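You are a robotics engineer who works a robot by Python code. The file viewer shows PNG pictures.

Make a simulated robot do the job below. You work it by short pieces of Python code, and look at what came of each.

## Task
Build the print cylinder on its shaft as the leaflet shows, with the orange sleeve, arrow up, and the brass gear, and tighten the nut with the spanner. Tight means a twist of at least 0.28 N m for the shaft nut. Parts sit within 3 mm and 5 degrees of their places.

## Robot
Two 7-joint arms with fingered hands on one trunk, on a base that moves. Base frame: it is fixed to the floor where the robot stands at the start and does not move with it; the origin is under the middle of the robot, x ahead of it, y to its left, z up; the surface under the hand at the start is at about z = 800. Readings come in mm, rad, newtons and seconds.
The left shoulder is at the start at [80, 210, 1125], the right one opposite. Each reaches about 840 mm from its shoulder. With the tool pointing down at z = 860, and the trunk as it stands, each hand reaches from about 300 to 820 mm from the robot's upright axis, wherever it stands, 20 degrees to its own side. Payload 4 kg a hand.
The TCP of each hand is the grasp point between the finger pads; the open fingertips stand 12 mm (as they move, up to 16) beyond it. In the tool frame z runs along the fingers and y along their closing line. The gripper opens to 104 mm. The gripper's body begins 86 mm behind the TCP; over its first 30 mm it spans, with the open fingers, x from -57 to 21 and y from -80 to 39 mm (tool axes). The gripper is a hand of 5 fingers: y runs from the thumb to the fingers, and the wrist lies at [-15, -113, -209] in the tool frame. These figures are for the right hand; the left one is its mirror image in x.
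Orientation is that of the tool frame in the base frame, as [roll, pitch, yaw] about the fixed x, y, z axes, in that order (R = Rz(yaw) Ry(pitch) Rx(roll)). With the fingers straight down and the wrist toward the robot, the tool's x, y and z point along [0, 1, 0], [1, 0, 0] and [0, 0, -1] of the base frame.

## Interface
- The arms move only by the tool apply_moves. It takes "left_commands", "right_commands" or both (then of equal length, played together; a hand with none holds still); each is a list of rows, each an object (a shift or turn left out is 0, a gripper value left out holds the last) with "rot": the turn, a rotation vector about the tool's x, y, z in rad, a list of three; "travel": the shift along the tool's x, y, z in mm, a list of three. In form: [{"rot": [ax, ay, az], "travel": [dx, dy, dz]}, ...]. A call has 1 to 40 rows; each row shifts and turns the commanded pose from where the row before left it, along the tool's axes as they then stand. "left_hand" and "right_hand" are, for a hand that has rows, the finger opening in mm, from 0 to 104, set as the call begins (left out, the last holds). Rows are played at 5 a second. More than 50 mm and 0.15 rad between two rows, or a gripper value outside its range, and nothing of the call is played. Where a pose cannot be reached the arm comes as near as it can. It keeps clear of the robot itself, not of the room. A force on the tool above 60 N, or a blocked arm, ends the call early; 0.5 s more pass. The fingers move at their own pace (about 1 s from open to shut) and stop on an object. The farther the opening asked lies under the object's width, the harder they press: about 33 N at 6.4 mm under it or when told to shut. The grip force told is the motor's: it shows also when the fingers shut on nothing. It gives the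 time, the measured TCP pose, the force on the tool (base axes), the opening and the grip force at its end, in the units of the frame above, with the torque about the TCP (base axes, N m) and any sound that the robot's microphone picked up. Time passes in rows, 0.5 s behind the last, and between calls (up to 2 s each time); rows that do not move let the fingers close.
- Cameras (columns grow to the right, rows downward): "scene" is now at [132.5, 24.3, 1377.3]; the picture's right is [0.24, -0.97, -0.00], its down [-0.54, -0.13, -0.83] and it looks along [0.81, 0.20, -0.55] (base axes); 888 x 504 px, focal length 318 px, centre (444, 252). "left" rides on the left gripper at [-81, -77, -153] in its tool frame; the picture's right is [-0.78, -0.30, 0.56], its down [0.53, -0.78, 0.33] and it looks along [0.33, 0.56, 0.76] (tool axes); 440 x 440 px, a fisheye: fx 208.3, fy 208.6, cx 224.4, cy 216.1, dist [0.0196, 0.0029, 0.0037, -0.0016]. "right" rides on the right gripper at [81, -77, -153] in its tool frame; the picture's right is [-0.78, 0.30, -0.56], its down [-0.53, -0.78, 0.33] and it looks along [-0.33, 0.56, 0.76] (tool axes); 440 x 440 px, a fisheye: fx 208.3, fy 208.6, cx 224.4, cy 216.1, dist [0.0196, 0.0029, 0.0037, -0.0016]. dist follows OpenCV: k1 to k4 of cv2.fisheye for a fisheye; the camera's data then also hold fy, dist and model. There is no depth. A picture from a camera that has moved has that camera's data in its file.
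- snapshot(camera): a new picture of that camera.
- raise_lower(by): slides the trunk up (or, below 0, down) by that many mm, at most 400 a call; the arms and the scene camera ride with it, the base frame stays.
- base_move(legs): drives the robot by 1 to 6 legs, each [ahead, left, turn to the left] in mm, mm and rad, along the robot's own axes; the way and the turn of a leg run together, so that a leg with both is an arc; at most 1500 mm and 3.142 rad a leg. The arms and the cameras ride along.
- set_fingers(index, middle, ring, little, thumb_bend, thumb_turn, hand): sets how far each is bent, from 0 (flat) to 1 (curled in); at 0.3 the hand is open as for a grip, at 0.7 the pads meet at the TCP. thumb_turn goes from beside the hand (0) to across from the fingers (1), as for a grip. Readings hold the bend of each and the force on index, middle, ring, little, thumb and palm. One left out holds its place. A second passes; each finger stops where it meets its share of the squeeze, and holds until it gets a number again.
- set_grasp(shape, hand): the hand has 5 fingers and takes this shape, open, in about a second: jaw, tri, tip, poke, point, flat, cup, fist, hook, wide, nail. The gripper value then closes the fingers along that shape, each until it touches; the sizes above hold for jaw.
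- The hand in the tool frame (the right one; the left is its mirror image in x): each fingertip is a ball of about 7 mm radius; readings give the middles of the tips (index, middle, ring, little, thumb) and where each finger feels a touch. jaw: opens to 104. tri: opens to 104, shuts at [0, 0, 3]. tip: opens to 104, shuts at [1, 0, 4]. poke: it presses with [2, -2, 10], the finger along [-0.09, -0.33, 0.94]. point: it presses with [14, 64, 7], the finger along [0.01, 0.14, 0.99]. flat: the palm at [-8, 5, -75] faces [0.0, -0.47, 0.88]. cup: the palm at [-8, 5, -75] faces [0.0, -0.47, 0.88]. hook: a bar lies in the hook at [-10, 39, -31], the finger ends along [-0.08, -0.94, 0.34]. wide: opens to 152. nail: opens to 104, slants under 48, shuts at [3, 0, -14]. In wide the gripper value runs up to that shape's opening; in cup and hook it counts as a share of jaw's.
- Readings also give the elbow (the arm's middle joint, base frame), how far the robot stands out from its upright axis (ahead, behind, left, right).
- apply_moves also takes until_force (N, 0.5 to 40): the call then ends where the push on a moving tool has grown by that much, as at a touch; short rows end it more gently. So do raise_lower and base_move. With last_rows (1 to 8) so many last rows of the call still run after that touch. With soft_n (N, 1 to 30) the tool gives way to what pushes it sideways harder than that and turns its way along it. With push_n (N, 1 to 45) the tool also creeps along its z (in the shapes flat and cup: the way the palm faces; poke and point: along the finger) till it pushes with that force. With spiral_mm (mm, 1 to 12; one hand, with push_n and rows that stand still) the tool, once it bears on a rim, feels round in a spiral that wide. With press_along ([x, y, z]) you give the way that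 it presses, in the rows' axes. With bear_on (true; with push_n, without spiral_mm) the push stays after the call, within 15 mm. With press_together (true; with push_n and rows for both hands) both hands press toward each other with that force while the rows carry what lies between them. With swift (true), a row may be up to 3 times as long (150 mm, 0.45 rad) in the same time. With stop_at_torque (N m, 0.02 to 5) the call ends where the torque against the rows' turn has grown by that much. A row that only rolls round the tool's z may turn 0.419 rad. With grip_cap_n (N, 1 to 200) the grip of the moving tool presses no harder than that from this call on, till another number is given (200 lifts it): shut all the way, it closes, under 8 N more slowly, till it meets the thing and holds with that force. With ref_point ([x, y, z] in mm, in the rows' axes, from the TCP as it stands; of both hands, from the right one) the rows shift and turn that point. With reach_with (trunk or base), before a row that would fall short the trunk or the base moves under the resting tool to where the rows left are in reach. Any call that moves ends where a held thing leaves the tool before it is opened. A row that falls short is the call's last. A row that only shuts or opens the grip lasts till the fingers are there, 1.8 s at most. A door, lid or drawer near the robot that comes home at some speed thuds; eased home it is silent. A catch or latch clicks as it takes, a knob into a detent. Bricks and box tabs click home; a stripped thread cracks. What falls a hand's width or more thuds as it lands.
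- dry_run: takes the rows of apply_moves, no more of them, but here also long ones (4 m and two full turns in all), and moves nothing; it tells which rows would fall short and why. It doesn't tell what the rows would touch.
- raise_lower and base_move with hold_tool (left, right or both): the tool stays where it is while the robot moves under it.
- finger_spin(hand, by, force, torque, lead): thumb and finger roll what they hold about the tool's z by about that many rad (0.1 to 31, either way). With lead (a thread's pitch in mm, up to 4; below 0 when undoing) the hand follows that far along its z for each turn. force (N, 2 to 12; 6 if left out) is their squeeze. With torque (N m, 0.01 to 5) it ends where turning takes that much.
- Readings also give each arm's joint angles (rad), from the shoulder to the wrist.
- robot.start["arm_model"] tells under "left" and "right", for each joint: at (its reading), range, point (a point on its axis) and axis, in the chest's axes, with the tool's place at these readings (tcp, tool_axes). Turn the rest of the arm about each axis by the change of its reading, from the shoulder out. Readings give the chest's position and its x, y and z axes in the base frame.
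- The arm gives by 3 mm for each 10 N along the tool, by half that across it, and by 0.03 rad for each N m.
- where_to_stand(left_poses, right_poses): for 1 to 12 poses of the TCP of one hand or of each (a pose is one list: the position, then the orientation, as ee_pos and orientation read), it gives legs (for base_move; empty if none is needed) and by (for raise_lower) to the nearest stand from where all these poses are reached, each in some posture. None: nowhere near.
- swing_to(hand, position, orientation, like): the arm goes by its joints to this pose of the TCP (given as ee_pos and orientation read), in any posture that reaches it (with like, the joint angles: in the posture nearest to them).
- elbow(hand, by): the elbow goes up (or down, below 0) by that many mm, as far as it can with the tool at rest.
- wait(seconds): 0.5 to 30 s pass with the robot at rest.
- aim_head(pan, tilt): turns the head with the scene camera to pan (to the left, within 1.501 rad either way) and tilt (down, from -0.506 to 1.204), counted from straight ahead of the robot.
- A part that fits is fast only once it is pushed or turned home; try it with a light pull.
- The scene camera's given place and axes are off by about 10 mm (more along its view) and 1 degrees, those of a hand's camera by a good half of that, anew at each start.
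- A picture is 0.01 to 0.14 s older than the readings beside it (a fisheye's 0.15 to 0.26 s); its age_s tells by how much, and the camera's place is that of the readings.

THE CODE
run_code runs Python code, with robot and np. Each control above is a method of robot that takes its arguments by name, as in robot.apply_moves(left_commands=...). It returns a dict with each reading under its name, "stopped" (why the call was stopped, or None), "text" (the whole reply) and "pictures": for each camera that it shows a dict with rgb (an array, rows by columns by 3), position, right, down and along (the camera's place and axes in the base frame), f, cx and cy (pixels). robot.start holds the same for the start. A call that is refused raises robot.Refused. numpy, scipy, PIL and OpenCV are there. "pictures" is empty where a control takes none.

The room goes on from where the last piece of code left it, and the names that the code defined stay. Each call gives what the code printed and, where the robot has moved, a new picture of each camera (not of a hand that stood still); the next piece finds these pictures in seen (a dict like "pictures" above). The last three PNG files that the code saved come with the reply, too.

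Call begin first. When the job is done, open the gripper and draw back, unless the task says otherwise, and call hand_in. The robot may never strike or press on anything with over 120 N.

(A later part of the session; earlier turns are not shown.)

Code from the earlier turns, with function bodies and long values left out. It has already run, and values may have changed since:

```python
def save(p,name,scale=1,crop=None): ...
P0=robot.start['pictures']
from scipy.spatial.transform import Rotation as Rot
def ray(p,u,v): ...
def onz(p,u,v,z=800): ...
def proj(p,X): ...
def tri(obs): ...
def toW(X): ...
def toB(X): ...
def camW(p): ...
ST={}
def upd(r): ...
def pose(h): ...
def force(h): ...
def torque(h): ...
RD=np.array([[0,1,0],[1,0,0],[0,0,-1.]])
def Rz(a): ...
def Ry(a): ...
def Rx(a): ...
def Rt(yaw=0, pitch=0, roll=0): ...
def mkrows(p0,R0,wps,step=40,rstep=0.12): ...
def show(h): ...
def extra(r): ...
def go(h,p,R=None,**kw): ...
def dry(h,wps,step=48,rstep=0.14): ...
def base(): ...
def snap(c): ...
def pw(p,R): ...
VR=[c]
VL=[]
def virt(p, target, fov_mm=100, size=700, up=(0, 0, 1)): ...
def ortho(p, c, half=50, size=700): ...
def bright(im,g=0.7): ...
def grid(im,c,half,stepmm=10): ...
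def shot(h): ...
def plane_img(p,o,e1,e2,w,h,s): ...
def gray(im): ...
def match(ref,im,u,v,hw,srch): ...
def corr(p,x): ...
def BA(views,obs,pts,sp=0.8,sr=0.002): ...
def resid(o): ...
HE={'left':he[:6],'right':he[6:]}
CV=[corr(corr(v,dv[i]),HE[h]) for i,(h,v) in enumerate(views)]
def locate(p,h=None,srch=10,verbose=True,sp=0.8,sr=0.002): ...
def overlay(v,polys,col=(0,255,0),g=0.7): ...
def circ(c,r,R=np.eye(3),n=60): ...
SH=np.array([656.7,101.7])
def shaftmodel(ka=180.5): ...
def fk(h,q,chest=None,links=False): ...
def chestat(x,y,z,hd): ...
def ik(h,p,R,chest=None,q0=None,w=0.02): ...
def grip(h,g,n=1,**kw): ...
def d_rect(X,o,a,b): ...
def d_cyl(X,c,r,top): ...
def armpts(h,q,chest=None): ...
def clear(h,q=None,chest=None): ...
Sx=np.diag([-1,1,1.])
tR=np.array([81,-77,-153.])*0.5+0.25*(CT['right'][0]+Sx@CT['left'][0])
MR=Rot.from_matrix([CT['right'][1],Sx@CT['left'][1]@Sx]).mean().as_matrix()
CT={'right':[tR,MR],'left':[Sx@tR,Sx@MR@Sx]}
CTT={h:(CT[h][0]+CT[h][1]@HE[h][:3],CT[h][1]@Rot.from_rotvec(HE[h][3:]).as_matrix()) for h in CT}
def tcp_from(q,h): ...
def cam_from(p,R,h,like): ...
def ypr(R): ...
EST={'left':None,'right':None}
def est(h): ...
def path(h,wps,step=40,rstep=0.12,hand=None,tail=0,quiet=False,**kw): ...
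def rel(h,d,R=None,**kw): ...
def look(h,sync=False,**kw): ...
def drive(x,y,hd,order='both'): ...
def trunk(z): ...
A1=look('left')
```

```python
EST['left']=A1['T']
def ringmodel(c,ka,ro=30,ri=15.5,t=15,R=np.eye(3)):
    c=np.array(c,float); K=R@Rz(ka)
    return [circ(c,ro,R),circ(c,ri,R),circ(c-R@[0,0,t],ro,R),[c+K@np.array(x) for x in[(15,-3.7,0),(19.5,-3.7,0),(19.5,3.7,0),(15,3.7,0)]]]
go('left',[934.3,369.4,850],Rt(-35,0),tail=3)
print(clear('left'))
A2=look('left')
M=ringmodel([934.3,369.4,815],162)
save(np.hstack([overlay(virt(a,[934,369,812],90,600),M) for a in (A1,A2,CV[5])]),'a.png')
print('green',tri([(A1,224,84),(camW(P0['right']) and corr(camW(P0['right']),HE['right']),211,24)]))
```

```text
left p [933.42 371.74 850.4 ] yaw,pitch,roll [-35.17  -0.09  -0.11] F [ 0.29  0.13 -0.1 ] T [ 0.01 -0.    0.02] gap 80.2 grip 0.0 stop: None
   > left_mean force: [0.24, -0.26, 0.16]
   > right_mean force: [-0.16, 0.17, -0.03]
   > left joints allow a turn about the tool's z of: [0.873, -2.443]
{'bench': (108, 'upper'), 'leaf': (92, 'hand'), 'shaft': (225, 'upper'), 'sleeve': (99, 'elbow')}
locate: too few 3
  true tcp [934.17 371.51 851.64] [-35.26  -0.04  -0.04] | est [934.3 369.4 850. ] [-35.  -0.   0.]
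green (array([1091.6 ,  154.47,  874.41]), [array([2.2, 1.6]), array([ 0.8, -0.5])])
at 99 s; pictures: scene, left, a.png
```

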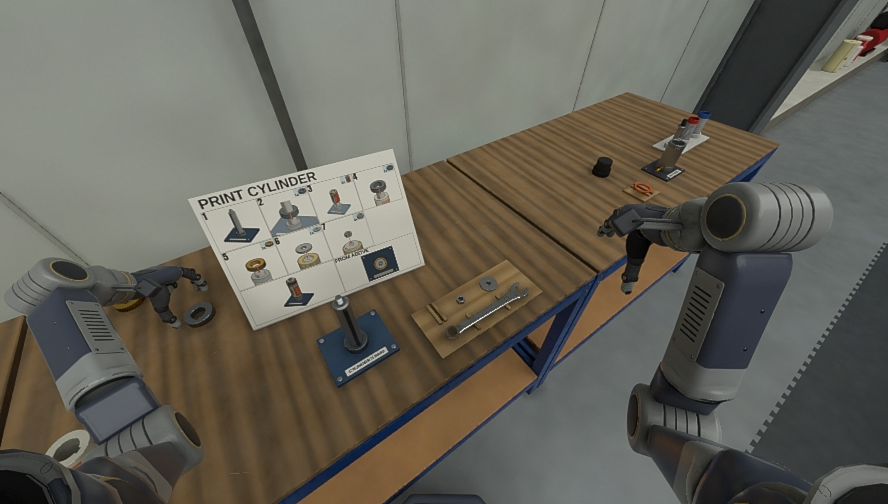

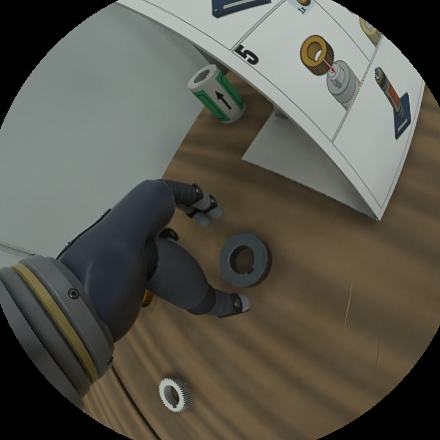

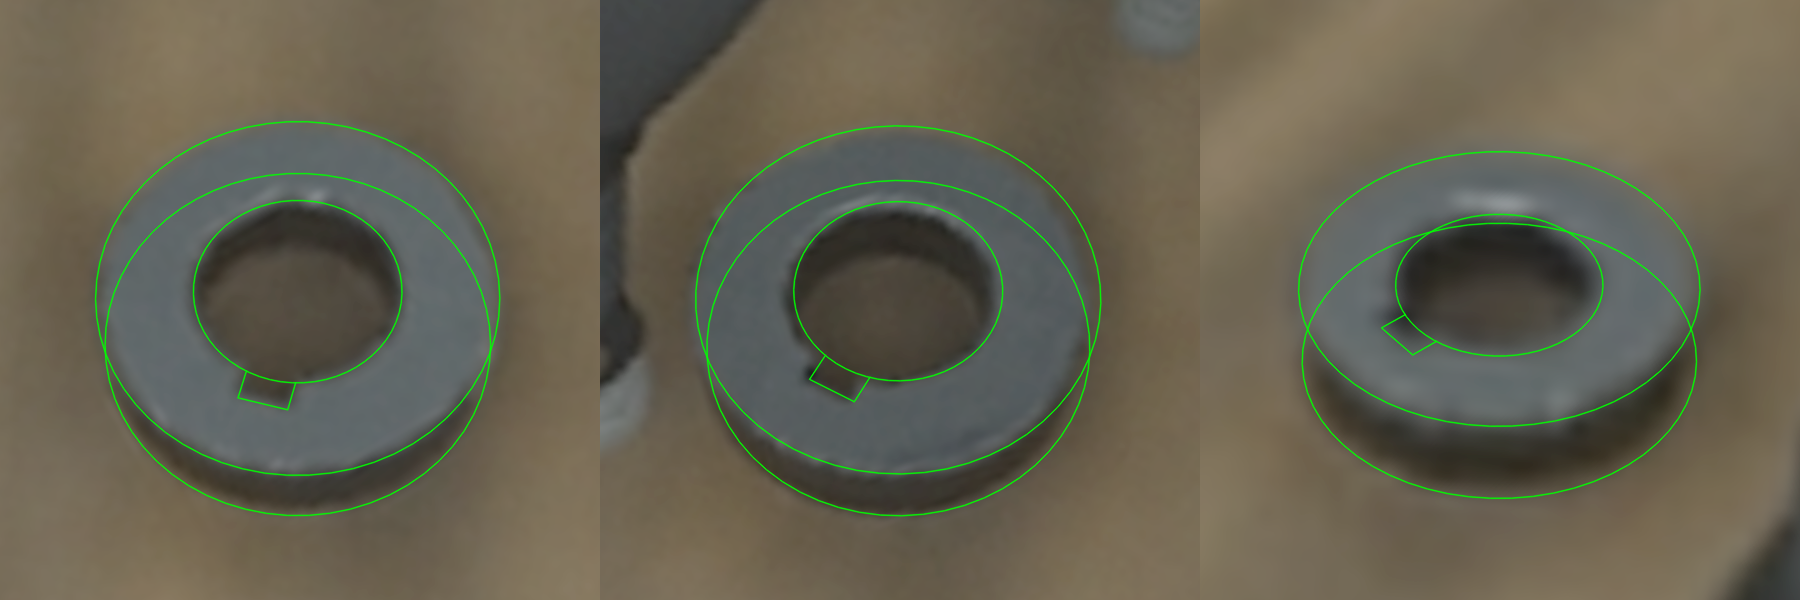

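```python
EST['left']=(np.array([933.9,371.3,850.8]),Rt(-35.1,0))
go('left',[934.6,370.2,822],Rt(-35,0),hand=76)
r=go('left',[934.6,370.2,808],step=1.5,until_force=2.5)
print(r['left_finger forces'],r['left_fingertips'])
```

```text
left p [935.4  369.63 819.7 ] yaw,pitch,roll [-35.17  -0.09  -0.11] F [ 0.31  0.84 -0.9 ] T [ 0.01  0.01 -0.03] gap 76.2 grip 0.1 stop: None
   > left joints allow a turn about the tool's z of: [0.698, -2.443]
left p [936.08 368.75 810.8 ] yaw,pitch,roll [-35.11   0.21   0.06] F [0.37 0.48 0.3 ] T [-0.01 -0.02 -0.01] gap 74.7 grip 0.0 stop: stopped in row 10 (left hand): the force on the tool changed by as much as was asked; the commanded pose now lies on the row's line, as far along as the tool got
   > left_touch: [-, [12.6, 46.2, 11.4], -, -, -]
   > left joints allow a turn about the tool's z of: [0.698, -2.443]
   > stopped in row 10 (left hand): the force on the tool changed by as much as was asked; the commanded pose now lies on the row's line, as far along as the tool got
[0.0, 0.5, 0.1, 0.1, 0.0, 0.0] [[-9.0, 44.5, 3.1], [7.8, 44.5, 4.4], [25.2, -7.2, -56.2], [37.0, -7.6, -61.7], [-0.3, -46.8, 3.4]]
at 102 s; pictures: scene, left
```

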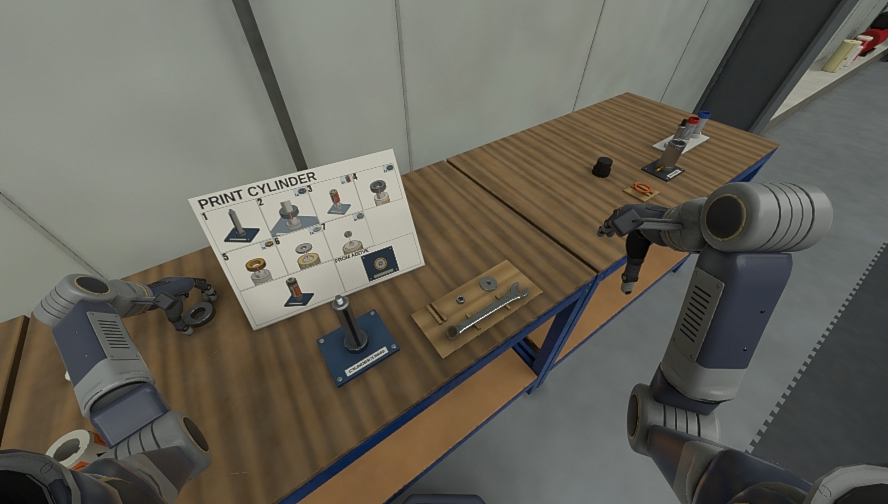

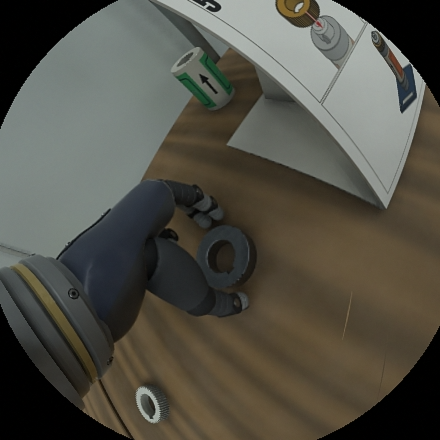

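```python
def fing(h): print('  forces',ST[h+'_finger forces'],'tips',[ST[h+'_fingertips'][i] for i in(0,1,4)],'touch',ST.get(h+'_touch'))
def upd(r):
    for k in ('left_touch','right_touch'): ST.pop(k,None)
    ST.update({k:v for k,v in r.items() if k!='pictures'}); return r
rel('left',[-0.7,0.7,1.0])
r=grip('left',45,6,grip_cap_n=14); show('left'); extra(r); fing('left')
rel('left',[0,0,30],step=8,tail=3); fing('left')
B1=look('left')
p,R=B1['T']
M=ringmodel(p+[0,0,3],162)
save(overlay(virt(B1,p,100,800),M),'a.png')
```

```text
left p [936.79 368.59 814.  ] yaw,pitch,roll [-35.17   0.15   0.06] F [-0.15 -0.14  0.4 ] T [-0.   -0.01 -0.04] gap 75.7 grip 0.1 stop: None
   > left joints allow a turn about the tool's z of: [0.698, -2.443]
left p [937.14 368.65 814.1 ] yaw,pitch,roll [-35.17   0.15   0.06] F [ 0.77 -0.24  0.3 ] T [-0.01  0.01  0.04] gap 51.9 grip 13.7 stop: None
   > left_mean force: [0.1, -0.12, 0.09]
   > left_touch: [[-7.1, 29.1, 4.5], [7.8, 30.3, 3.5], -, -, [-0.8, -27.5, 2.6]]
   > right_mean force: [0.04, 0.01, -0.12]
   > left joints allow a turn about the tool's z of: [0.698, -2.443]
  forces [7.2, 6.1, 0.1, 0.0, 12.4, 0.1] tips [[-8.3, 35.5, 3.8], [9.8, 34.0, 4.1], [0.4, -32.7, 3.8]] touch [[-7.1, 29.1, 4.5], [7.8, 30.3, 3.5], None, None, [-0.8, -27.5, 2.6]]
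left p [936.39 369.31 841.3 ] yaw,pitch,roll [-35.17   0.15   0.06] F [-0.51 -0.34 -1.9 ] T [-0.03  0.    0.01] gap 51.7 grip 13.9 stop: None
   > left_mean force: [0.22, 0.3, -2.29]
   > left_touch: [[-7.3, 30.0, 4.0], [8.5, 28.8, 3.9], -, -, [-1.2, -27.5, 2.6]]
   > right_mean force: [0.05, 0.08, 0.1]
   > left joints allow a turn about the tool's z of: [0.873, -2.443]
  forces [6.9, 5.9, 0.1, 0.0, 12.8, 0.0] tips [[-9.2, 34.5, 4.6], [9.8, 34.0, 4.1], [0.4, -32.7, 3.8]] touch [[-7.3, 30.0, 4.0], [8.5, 28.8, 3.9], None, None, [-1.2, -27.5, 2.6]]
locate: too few 3
  true tcp [936.06 371.35 842.19] [-35.24   0.03   0.01] | est [935.38 369.45 841.8 ] [-35.11   0.21   0.06]
at 107 s; pictures: scene, left, a.png
```

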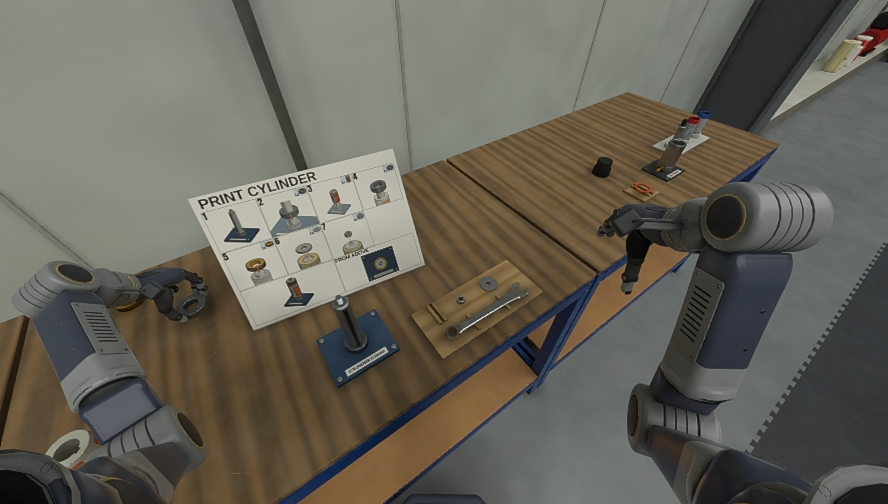

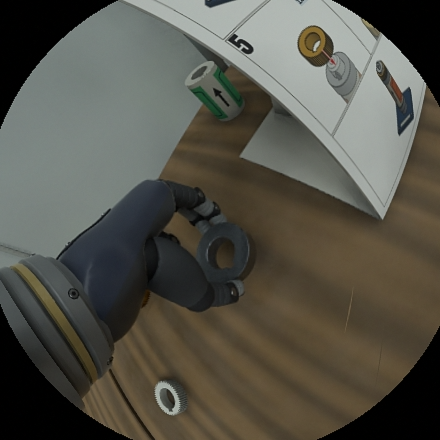

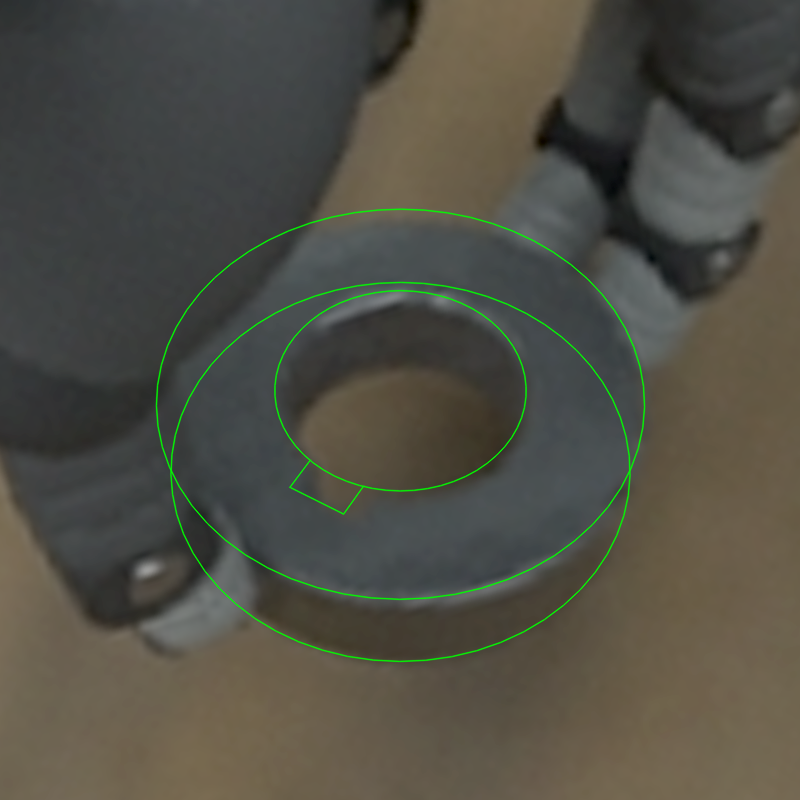

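```python
path('left',[([900,390,930],None),([820,380,1050],Rt(-30,0))],step=25)
print(clear('left'),ST['left_joint angles'])
trunk(1290)
drive(60,-60,0)
show('left');show('right');print(clear('left'),clear('right'))
def toolcam(q,h):
    # camera in a frame that is the tool frame turned so that it looks like the bench frame at yaw 0
    return cam_from(np.zeros(3),RD,h,q)
B2=snap('left'); t=toolcam(B2,'left')
save(np.hstack([grid(bright(ortho(toolcam(b,'left'),[0,0,1.5],40,720),0.55),[0,0],40,5) for b in(B1,B2)]),'a.png')
```

```text
left p [910.76 386.81 910.3 ] yaw,pitch,roll [-35.05   0.26   0.11] F [-0.3  -0.56 -0.3 ] T [-0.03  0.02  0.  ] gap 43.2 grip 0.1 stop: stopped in row 5 (left hand): the held thing left the tool; the commanded pose is now the measured one
   > left joints allow a turn about the tool's z of: [1.222, -2.967]
   > stopped in row 5 (left hand): the held thing left the tool; the commanded pose is now the measured one
{'bench': (112, 'upper'), 'leaf': (117, 'hand'), 'shaft': (231, 'upper'), 'sleeve': (108, 'elbow')} [0.979, 0.81, -0.099, 1.222, 0.56, -1.569, -0.756]
base (array([ 197.52,  200.44, 1285.9 ]), np.float64(-35.3609469257646)) None
stopped None
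base (array([  58.73,  -62.69, 1286.1 ]), np.float64(0.32031481907981896))
left p [ 530.82  504.93 1007.1 ] yaw,pitch,roll [0.64 0.09 0.06] F [-1.2   0.11  0.2 ] T [-0.01  0.03 -0.03] gap 44.9 grip 0.0 stop: None
right p [ 534.21 -346.67 1139.1 ] yaw,pitch,roll [-0.39  4.85  0.  ] F [-0.44 -0.55  0.1 ] T [ 0.03 -0.02  0.04] gap 103.7 grip 0.1 stop: None
{'bench': (280, 'hand'), 'leaf': (462, 'hand'), 'shaft': (375, 'cam'), 'sleeve': (245, 'hand')} {'bench': (258, 'upper'), 'leaf': (463, 'hand'), 'shaft': (478, 'cam'), 'sleeve': (871, 'cam')}
at 113 s; pictures: scene, right, left, a.png
```

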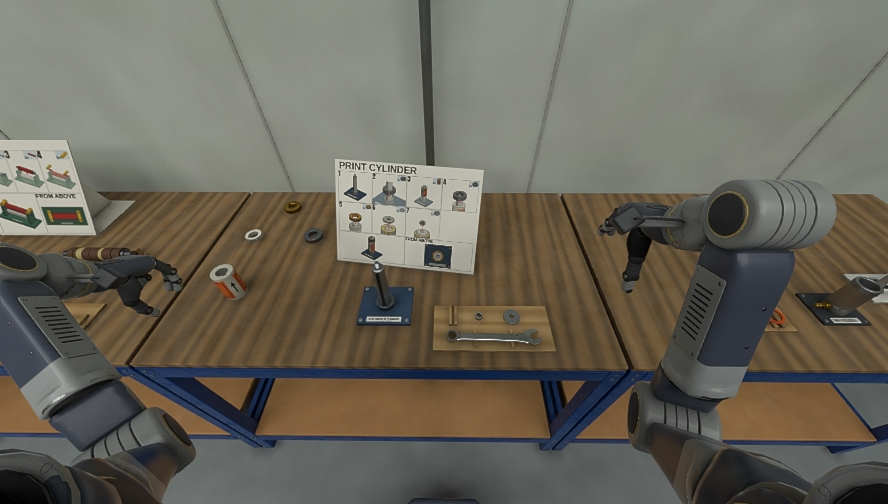

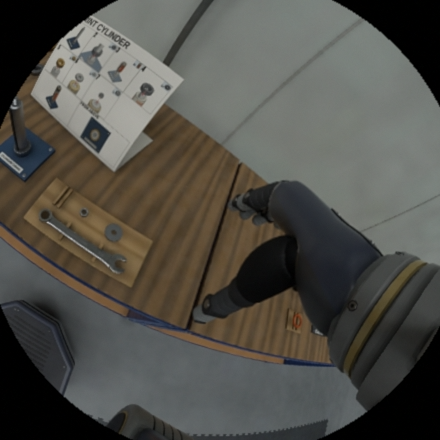

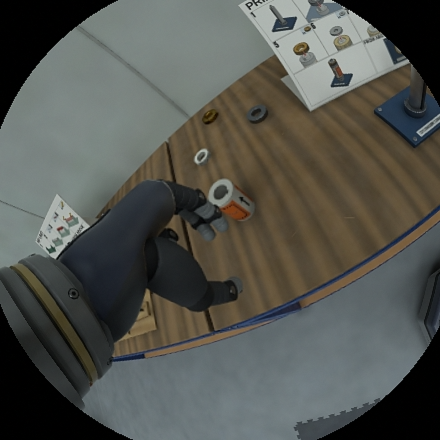

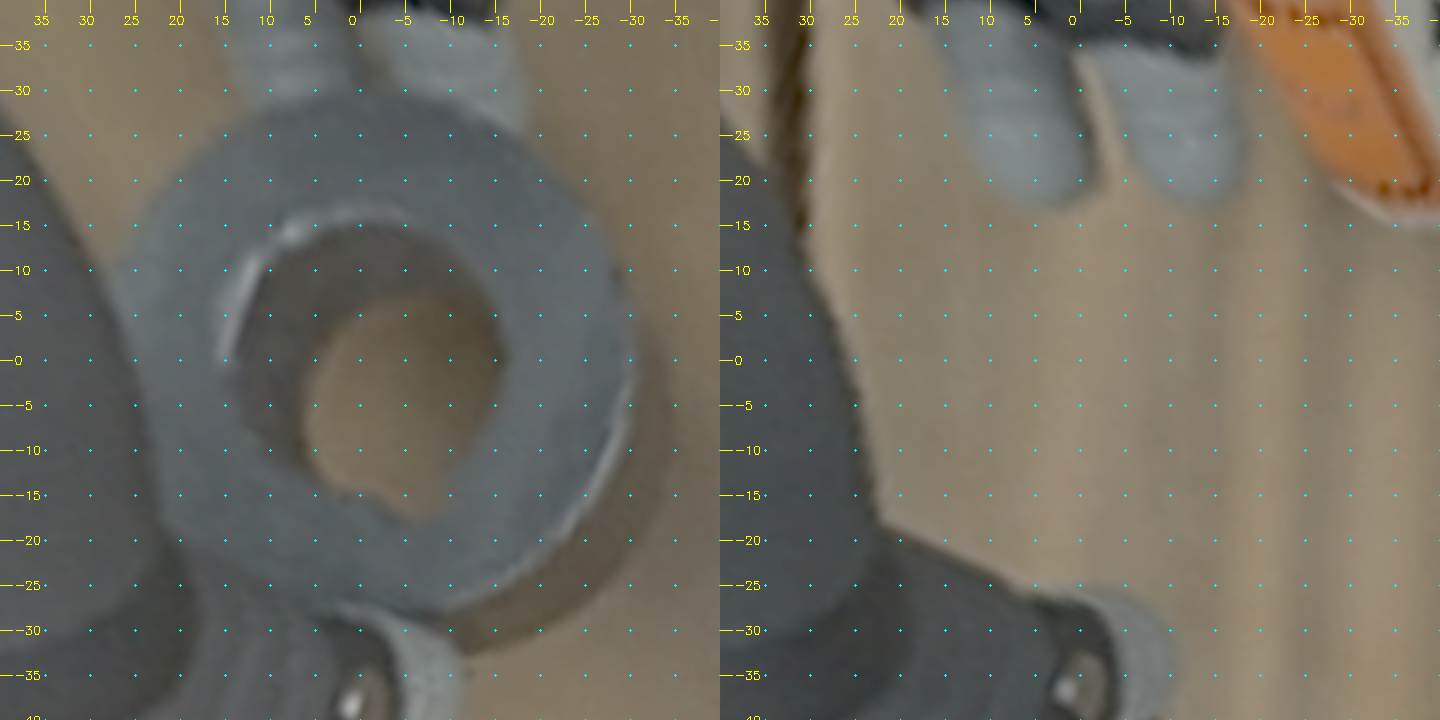

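```python
class Halt(Exception): pass
_path=path
def path(h,wps,**kw):
    r=_path(h,wps,**kw)
    if r['stopped'] and not('as much as was asked' in r['stopped'] or 'stop_at_torque' in kw or 'spiral_mm' in kw): raise Halt(r['stopped'])
    return r
q=locate(B2,'left'); print(onz(q,257.5,113,815))
grip('left',80,1,grip_cap_n=200)
drive(195,200,-35.4)
trunk(1190)
go('left',[915,400,900],Rt(-35,0),tail=3)
A1=look('left',True)
save(grid(bright(ortho(A1,[925,375,815],60,800)),[925,375],60),'a.png')
```

```text
locate n 11 med 0.06 d [-0.59  1.17  0.22  0.07 -0.02  0.04]
[919.69 380.92 815.  ]
stopped None
base (array([ 194.8 ,  199.26, 1286.6 ]), np.float64(-35.5137694756392))
base (array([ 193.99,  198.5 , 1189.7 ]), np.float64(-35.495791774988476)) None
left p [914.17 400.71 899.2 ] yaw,pitch,roll [-35.11   0.26   0.06] F [ 0.17  0.99 -0.1 ] T [-0.03 -0.04 -0.02] gap 79.0 grip 0.2 stop: None
   > left_mean force: [0.23, -0.07, -0.37]
   > right_mean force: [-0.12, 0.37, 0.0]
   > left joints allow a turn about the tool's z of: [1.047, -2.793]
locate n 6 med 0.02 d [-0.49 -0.96 -1.24  0.06 -0.04 -0.01]
  true tcp [914.94 400.1  899.78] [-35.28   0.24   0.12] | est [915. 400. 900.] [-35.  -0.   0.]
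at 121 s; pictures: scene, right, left, a.png
```

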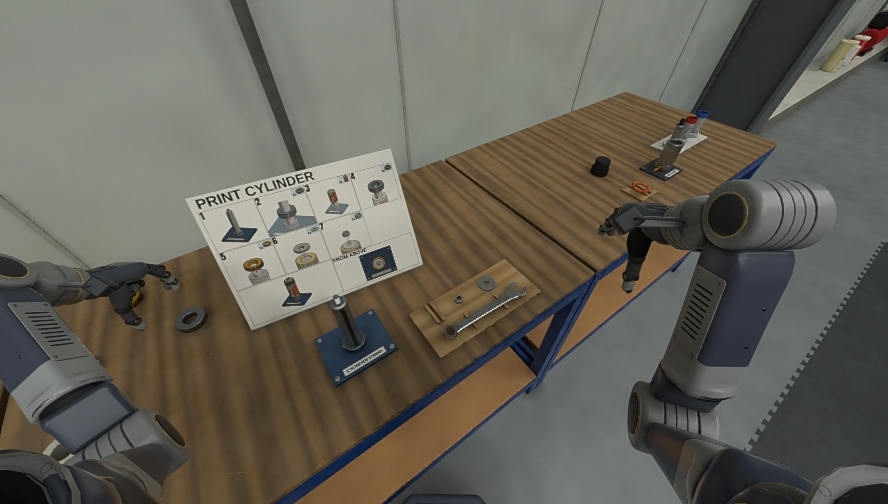

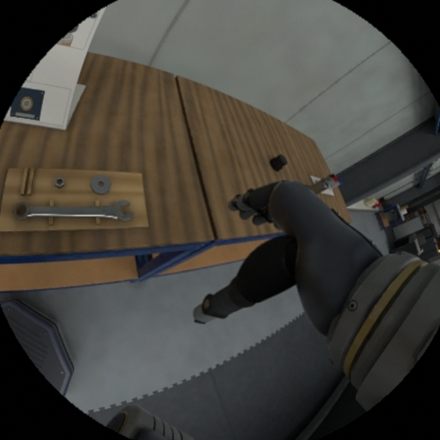

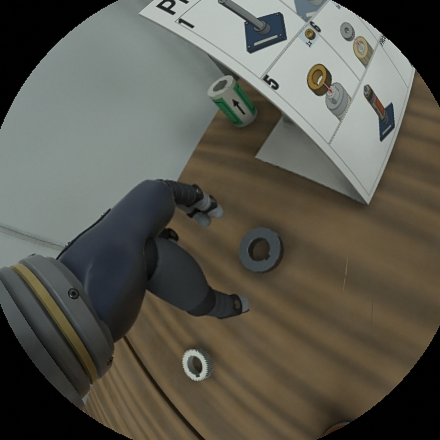

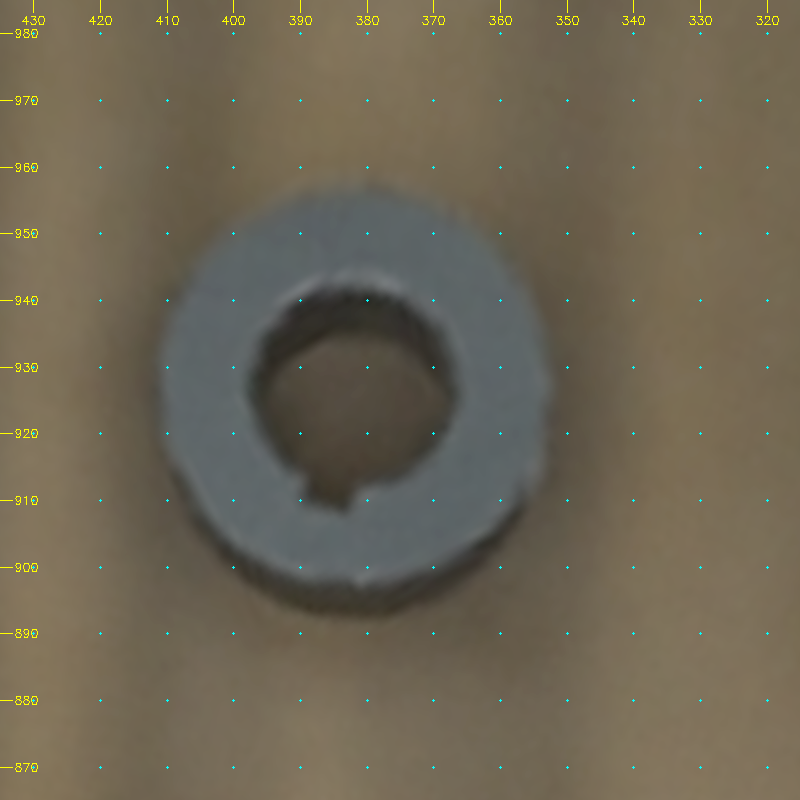

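```python
go('left',[926.8,382,850],Rt(-35,0),hand=76)
go('left',[926.8,382,820],Rt(-35,0),step=15)
r=go('left',[926.8,382,808],step=1.5,until_force=2.5)
r=grip('left',40,6,grip_cap_n=26); show('left'); extra(r); fing('left')
G=[snap('left')]
rel('left',[0,0,8],step=4,tail=2); fing('left')
G.append(snap('left'))
r=upd(robot.wait(seconds=8)); show('left'); fing('left')
G.append(snap('left'))
save(np.hstack([grid(bright(ortho(toolcam(b,'left'),[0,0,3],45,600),0.55),[0,0],45,10) for b in G]),'a.png')
```

```text
left p [925.  382.9 848.1] yaw,pitch,roll [-34.71  -0.44   0.  ] F [ 0.21 -0.22  0.8 ] T [-0.03  0.    0.05] gap 77.2 grip 0.1 stop: None
   > left joints allow a turn about the tool's z of: [0.873, -2.618]
left p [926.51 381.58 818.1 ] yaw,pitch,roll [-34.71  -0.44   0.  ] F [-0.52 -0.9   0.1 ] T [-0.02 -0.03  0.03] gap 78.1 grip 0.0 stop: None
   > left joints allow a turn about the tool's z of: [0.873, -2.443]
left p [925.48 382.53 812.5 ] yaw,pitch,roll [-34.65  -0.15   0.11] F [ 0.55 -0.44  0.9 ] T [ 0.03 -0.06 -0.01] gap 78.1 grip 0.0 stop: stopped in row 7 (left hand): the force on the tool changed by as much as was asked; the commanded pose now lies on the row's line, as far along as the tool got
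   > left_touch: [-, [11.3, 45.7, 13.2], -, -, -]
   > left joints allow a turn about the tool's z of: [0.698, -2.443]
   > stopped in row 7 (left hand): the force on the tool changed by as much as was asked; the commanded pose now lies on the row's line, as far along as the tool got
left p [925.42 382.74 812.3 ] yaw,pitch,roll [-34.65  -0.44   0.06] F [0.3  0.56 0.2 ] T [0.06 0.03 0.02] gap 45.8 grip 26.1 stop: None
   > left_mean force: [-0.02, 0.1, 0.32]
   > left_touch: [[-7.9, 27.3, 4.8], [8.2, 27.2, 3.7], -, -, [-0.9, -30.4, 3.6]]
   > right_mean force: [0.02, -0.04, -0.06]
   > left joints allow a turn about the tool's z of: [0.698, -2.443]
  forces [12.5, 12.9, 0.0, 0.0, 25.6, 0.0] tips [[-9.0, 31.4, 4.3], [9.2, 32.1, 4.3], [-0.8, -35.0, 3.0]] touch [[-7.9, 27.3, 4.8], [8.2, 27.2, 3.7], None, None, [-0.9, -30.4, 3.6]]
left p [927.16 382.05 819.9 ] yaw,pitch,roll [-34.65  -0.32  -0.  ] F [ 0.39  1.05 -2.3 ] T [0.01 0.01 0.04] gap 45.9 grip 26.1 stop: None
   > left_mean force: [0.15, 0.13, -2.31]
   > left_touch: [[-8.0, 26.7, 4.4], [8.3, 28.8, 3.8], -, -, [-0.8, -29.6, 3.6]]
   > right_mean force: [-0.02, -0.03, 0.06]
   > left joints allow a turn about the tool's z of: [0.873, -2.443]
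  forces [12.5, 12.9, 0.0, 0.0, 25.2, 0.0] tips [[-9.0, 31.4, 4.3], [9.2, 32.1, 4.3], [-0.8, -35.0, 3.0]] touch [[-8.0, 26.7, 4.4], [8.3, 28.8, 3.8], None, None, [-0.8, -29.6, 3.6]]
left p [927.1  382.13 819.7 ] yaw,pitch,roll [-34.65  -0.32  -0.  ] F [-0.06  0.36 -2.2 ] T [-0.04  0.01  0.  ] gap 45.9 grip 26.2 stop: None
  forces [12.4, 12.9, 0.0, 0.0, 25.2, 0.0] tips [[-9.0, 31.4, 4.3], [9.2, 32.1, 4.3], [-0.8, -35.0, 3.0]] touch [[-8.3, 26.9, 3.8], [7.6, 27.9, 3.7], None, None, [-1.3, -29.8, 2.9]]
at 136 s; pictures: scene, left, a.png
```

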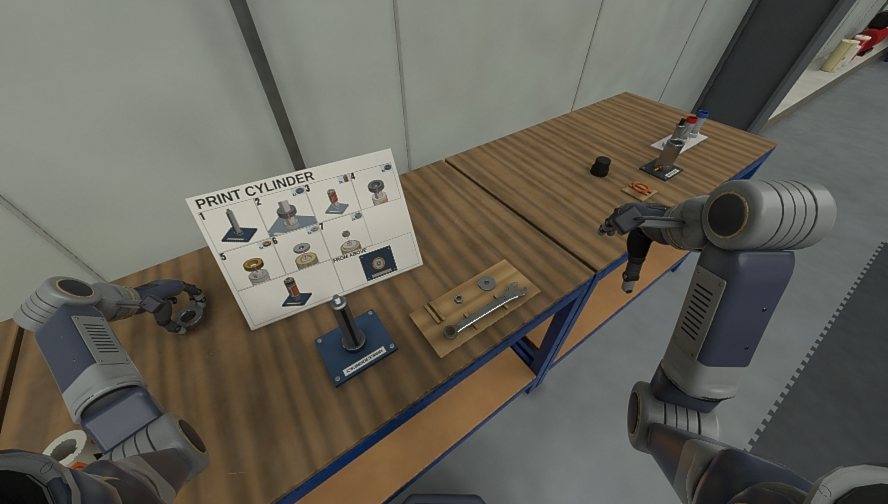

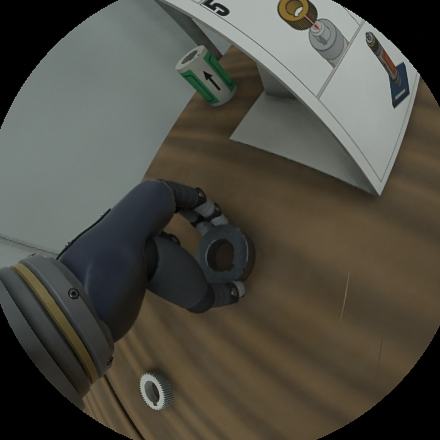

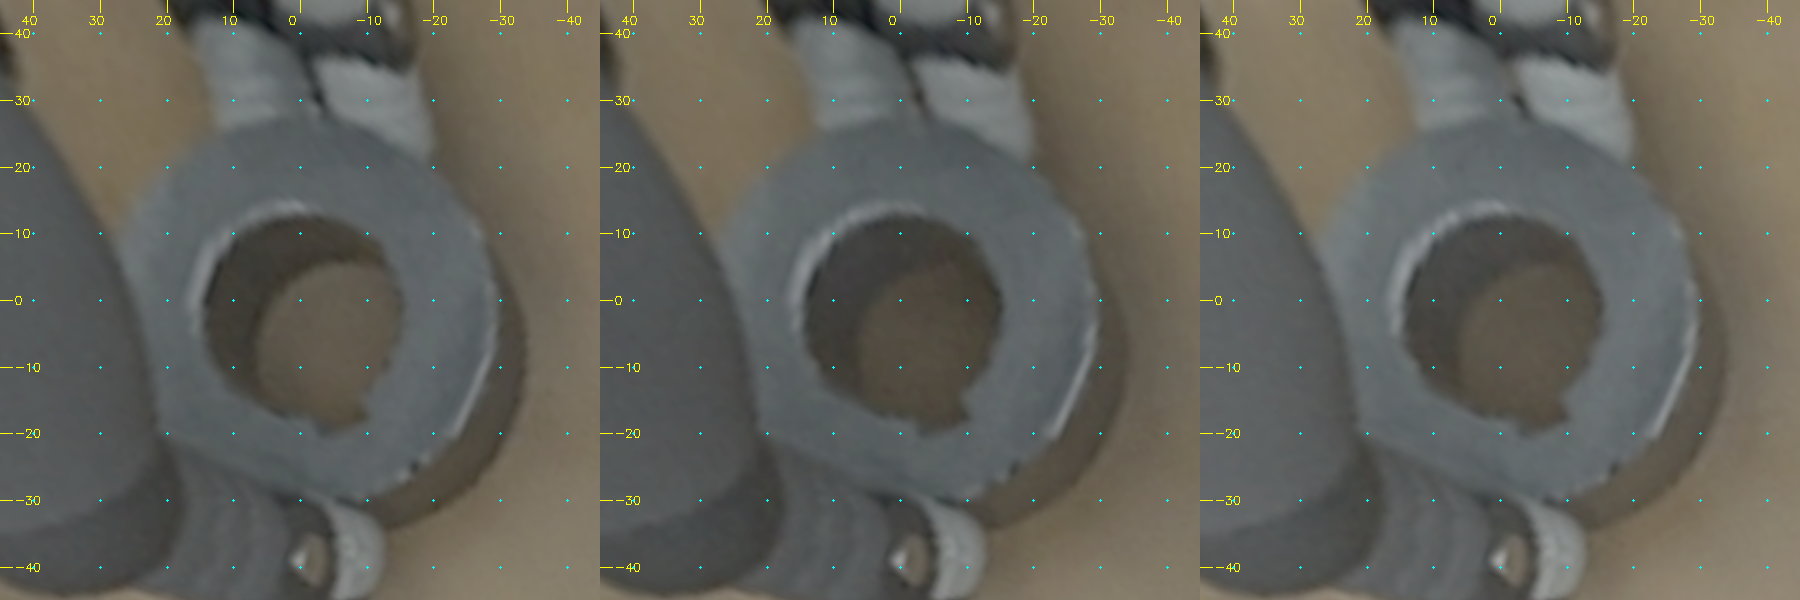

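```python
from scipy.spatial.transform import Slerp
def ease(h,p1,R1=None,vmax=20,wmax=0.07,**kw):
    p,R=est(h); p1=np.array(p1,float); R1=R if R1 is None else R1
    rv=Rot.from_matrix(R.T@R1).as_rotvec()
    n=int(np.ceil(1.57*max(np.linalg.norm(p1-p)/vmax,np.linalg.norm(rv)/wmax)))+1
    s=(1-np.cos(np.pi*np.arange(1,n+1)/n))/2
    return path(h,[(p+(p1-p)*t,R@Rot.from_rotvec(rv*t).as_matrix()) for t in s],step=50,rstep=.15,**kw)
ease('left',[880,380,830],Rt(-30,0),vmax=12); fing('left'); G=[snap('left')]
ease('left',[820,360,1030],Rt(-25,0),vmax=14); fing('left'); G.append(snap('left'))
print(clear('left'),ST['left_joint angles'])
trunk(1270); fing('left')
G.append(snap('left'))
save(np.hstack([grid(bright(ortho(toolcam(b,'left'),[0,0,3],45,600),0.55),[0,0],45,10) for b in G]),'a.png')
```

```text
left p [880.87 378.91 829.5 ] yaw,pitch,roll [-30.3   -0.09   0.  ] F [-0.29 -0.27 -1.8 ] T [-0.04 -0.01  0.04] gap 46.0 grip 25.8 stop: None
   > left_touch: [[-8.2, 26.9, 4.1], [7.6, 28.5, 3.7], -, -, [-1.8, -29.9, 2.9]]
   > left joints allow a turn about the tool's z of: [1.396, -2.967]
  forces [12.6, 12.9, 0.0, 0.1, 25.0, 0.0] tips [[-9.0, 31.4, 4.3], [9.2, 32.1, 4.3], [-0.8, -35.0, 3.0]] touch [[-8.2, 26.9, 4.1], [7.6, 28.5, 3.7], None, None, [-1.8, -29.9, 2.9]]
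left p [ 820.06  359.81 1030.  ] yaw,pitch,roll [-25.49  -0.03  -0.4 ] F [ 0.35 -0.22 -2.5 ] T [ 0.02  0.02 -0.02] gap 45.9 grip 25.7 stop: None
   > left_touch: [[-7.9, 27.2, 3.6], [8.7, 28.3, 4.5], -, -, [-0.5, -29.9, 2.8]]
   > left joints allow a turn about the tool's z of: [2.094, -3.491]
  forces [12.3, 12.9, 0.0, 0.0, 24.9, 0.1] tips [[-9.0, 31.4, 4.3], [9.2, 32.1, 4.3], [-0.8, -35.0, 3.0]] touch [[-7.9, 27.2, 3.6], [8.7, 28.3, 4.5], None, None, [-0.5, -29.9, 2.8]]
{'bench': (118, 'upper'), 'leaf': (185, 'hand'), 'shaft': (222, 'upper'), 'sleeve': (117, 'upper')} [0.939, 0.85, -0.047, 1.721, 0.499, -2.004, -0.375]
   > left_touch: [[-8.7, 26.9, 3.9], [8.3, 27.2, 3.3], -, -, [-1.6, -30.6, 2.9]]
base (array([ 194.7 ,  198.62, 1269.8 ]), np.float64(-35.495791774988476)) None
  forces [12.4, 13.0, 0.0, 0.0, 25.0, 0.0] tips [[-9.0, 31.4, 4.3], [9.2, 32.1, 4.3], [-0.8, -35.0, 3.0]] touch [[-8.7, 26.9, 3.9], [8.3, 27.2, 3.3], None, None, [-1.6, -30.6, 2.9]]
at 145 s; pictures: scene, right, left, a.png
```

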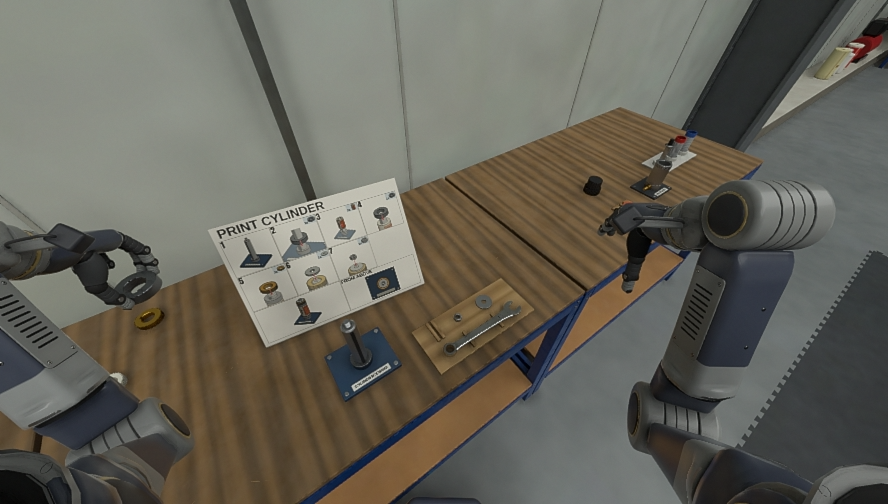

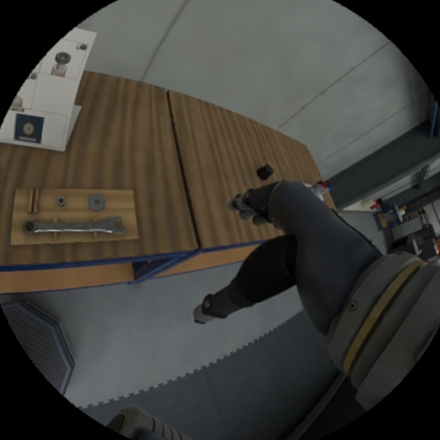

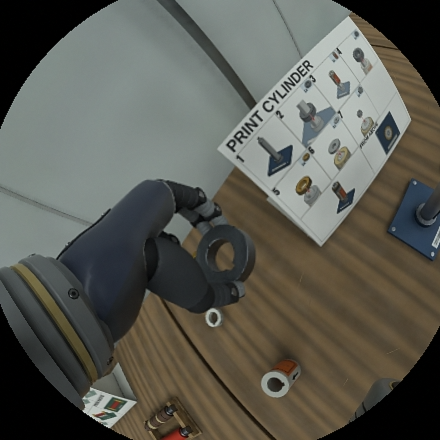

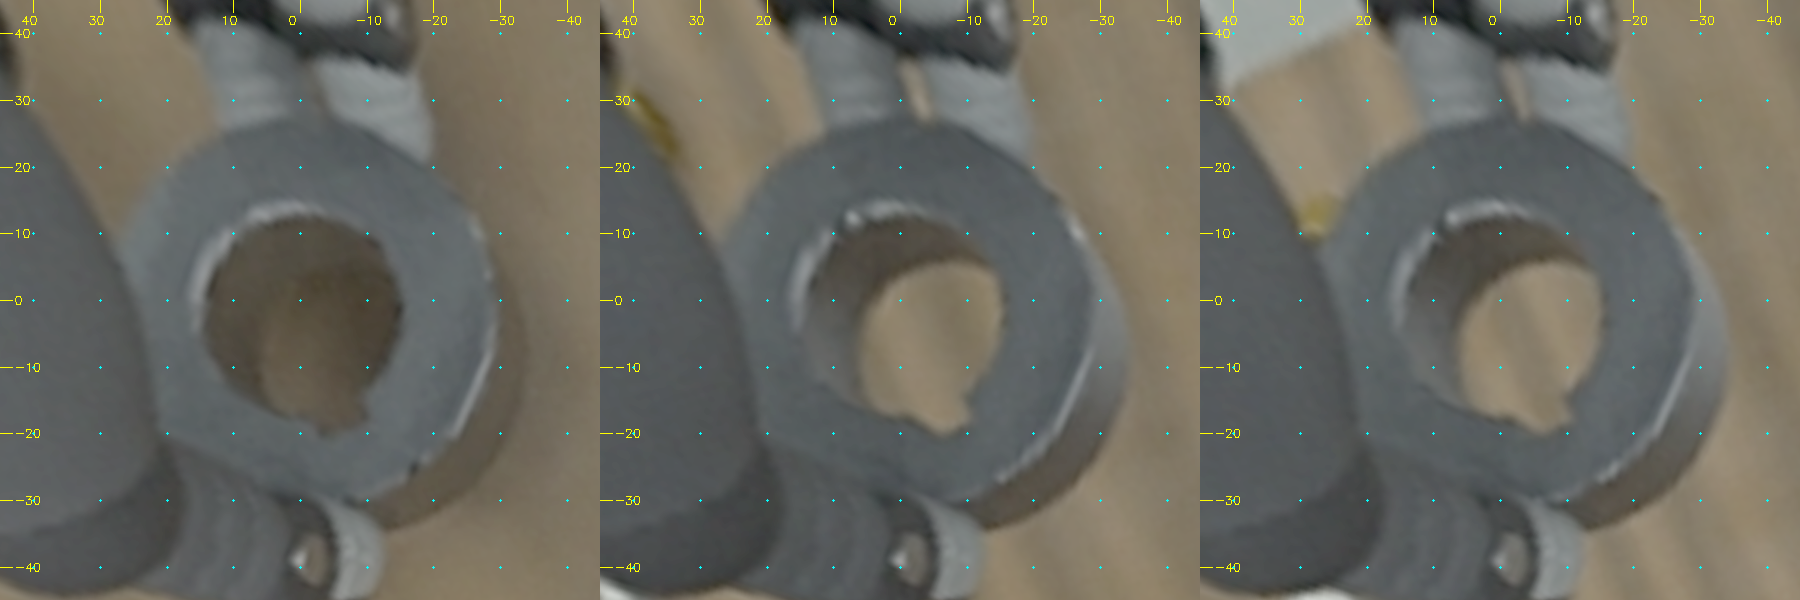

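```python
ch=chestat(50,150,1270,-35.5); q=np.array(ST['left_joint angles'])
for p,R in [([657,102,1030],Rt(-20,0)),([657,102,920],Rt(-20,0)),([657,102,920],Rt(-20,0,-35)),([657,102,842],Rt(-20,0,-35))]:
    q,e=ik('left',np.array(p,float),R,ch,q); print(p,q,round(e,1),clear('left',q,ch))
drive(50,150,-35.5); fing('left')
def tcp_for(off,R,z,c=None):
    # off: place of the held part's axis in the toolcam frame (x ahead, y left at yaw 0)
    c=SH if c is None else c
    o=R@RD.T@np.array([off[0],off[1],0]); return np.array([c[0]-o[0],c[1]-o[1],z])
OFF=(-1.7,-0.5); RP=Rt(-20,0)
ease('left',tcp_for(OFF,RP,1040),RP,vmax=20)
ease('left',tcp_for(OFF,RP,1000),RP,vmax=12,tail=2)
C1=look('left',True)
p,R=C1['T']; M=ringmodel(p+R@RD.T@np.array([*OFF,3]),181,ro=28.7,t=14,ri=15.4)
save(overlay(virt(C1,[*SH,985],90,900),M+shaftmodel()[:3]+shaftmodel()[4:],g=0.55),'a.png')
```

```text
[657, 102, 1030] [ 0.52  0.61 -0.34  1.79  0.14 -1.72  0.16] 0.0 {'bench': (177, 'upper'), 'leaf': (270, 'hand'), 'shaft': (122, 'hand'), 'sleeve': (337, 'upper')}
[657, 102, 920] [ 0.55  0.36 -0.37  1.68  0.06 -1.37  0.11] 0.0 {'bench': (189, 'upper'), 'leaf': (216, 'hand'), 'shaft': (13, 'hand'), 'sleeve': (359, 'hand')}
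[657, 102, 920] [ 0.7   0.33 -0.14  1.52  0.72 -1.32 -0.06] 0.0 {'bench': (160, 'hand'), 'leaf': (188, 'hand'), 'shaft': (27, 'hand'), 'sleeve': (271, 'wrist')}
[657, 102, 842] [ 0.69  0.27 -0.14  1.33  0.78 -1.13 -0.24] 0.0 {'bench': (82, 'hand'), 'leaf': (149, 'hand'), 'shaft': (22, 'hand'), 'sleeve': (233, 'fore')}
   > left_touch: [[-7.9, 26.9, 3.8], [7.8, 28.4, 4.5], -, -, [-0.9, -30.0, 3.0]]
stopped None
base (array([  49.43,  150.13, 1270.4 ]), np.float64(-35.57781765293725))
  forces [12.2, 12.9, 0.1, 0.0, 25.0, 0.0] tips [[-9.0, 31.4, 4.3], [9.2, 32.1, 4.3], [-0.8, -35.0, 3.0]] touch [[-7.9, 26.9, 3.8], [7.8, 28.4, 4.5], None, None, [-0.9, -30.0, 3.0]]
left p [ 659.73  102.23 1039.1 ] yaw,pitch,roll [-20.16  -0.21  -0.06] F [ 0.21  0.06 -2.5 ] T [-0.02  0.04  0.  ] gap 45.5 grip 26.5 stop: None
   > left_touch: [[-8.2, 27.1, 3.5], [7.9, 28.3, 4.0], -, -, [-1.0, -29.7, 3.7]]
   > left joints allow a turn about the tool's z of: [3.316, -3.142]
left p [659.76 103.22 999.8 ] yaw,pitch,roll [-20.16  -0.21  -0.06] F [ 0.85 -0.03 -1.3 ] T [-0.02  0.02 -0.02] gap 44.4 grip 26.2 stop: None
   > left_mean force: [0.1, -0.21, -2.44]
   > left_touch: [[-8.2, 26.6, 4.5], [7.8, 27.4, 4.5], -, -, [-0.6, -30.1, 3.0]]
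   > right_mean force: [-0.14, 0.18, -0.03]
   > left joints allow a turn about the tool's z of: [3.316, -3.142]
locate n 21 med 0.03 d [ 0.22 -0.73 -0.87  0.08 -0.01 -0.05]
  true tcp [660.03 103.45 999.57] [-20.24  -0.18  -0.08] | est [ 658.47  101.59 1000.  ] [-20.  -0.   0.]
at 154 s; pictures: scene, right, left, a.png
```

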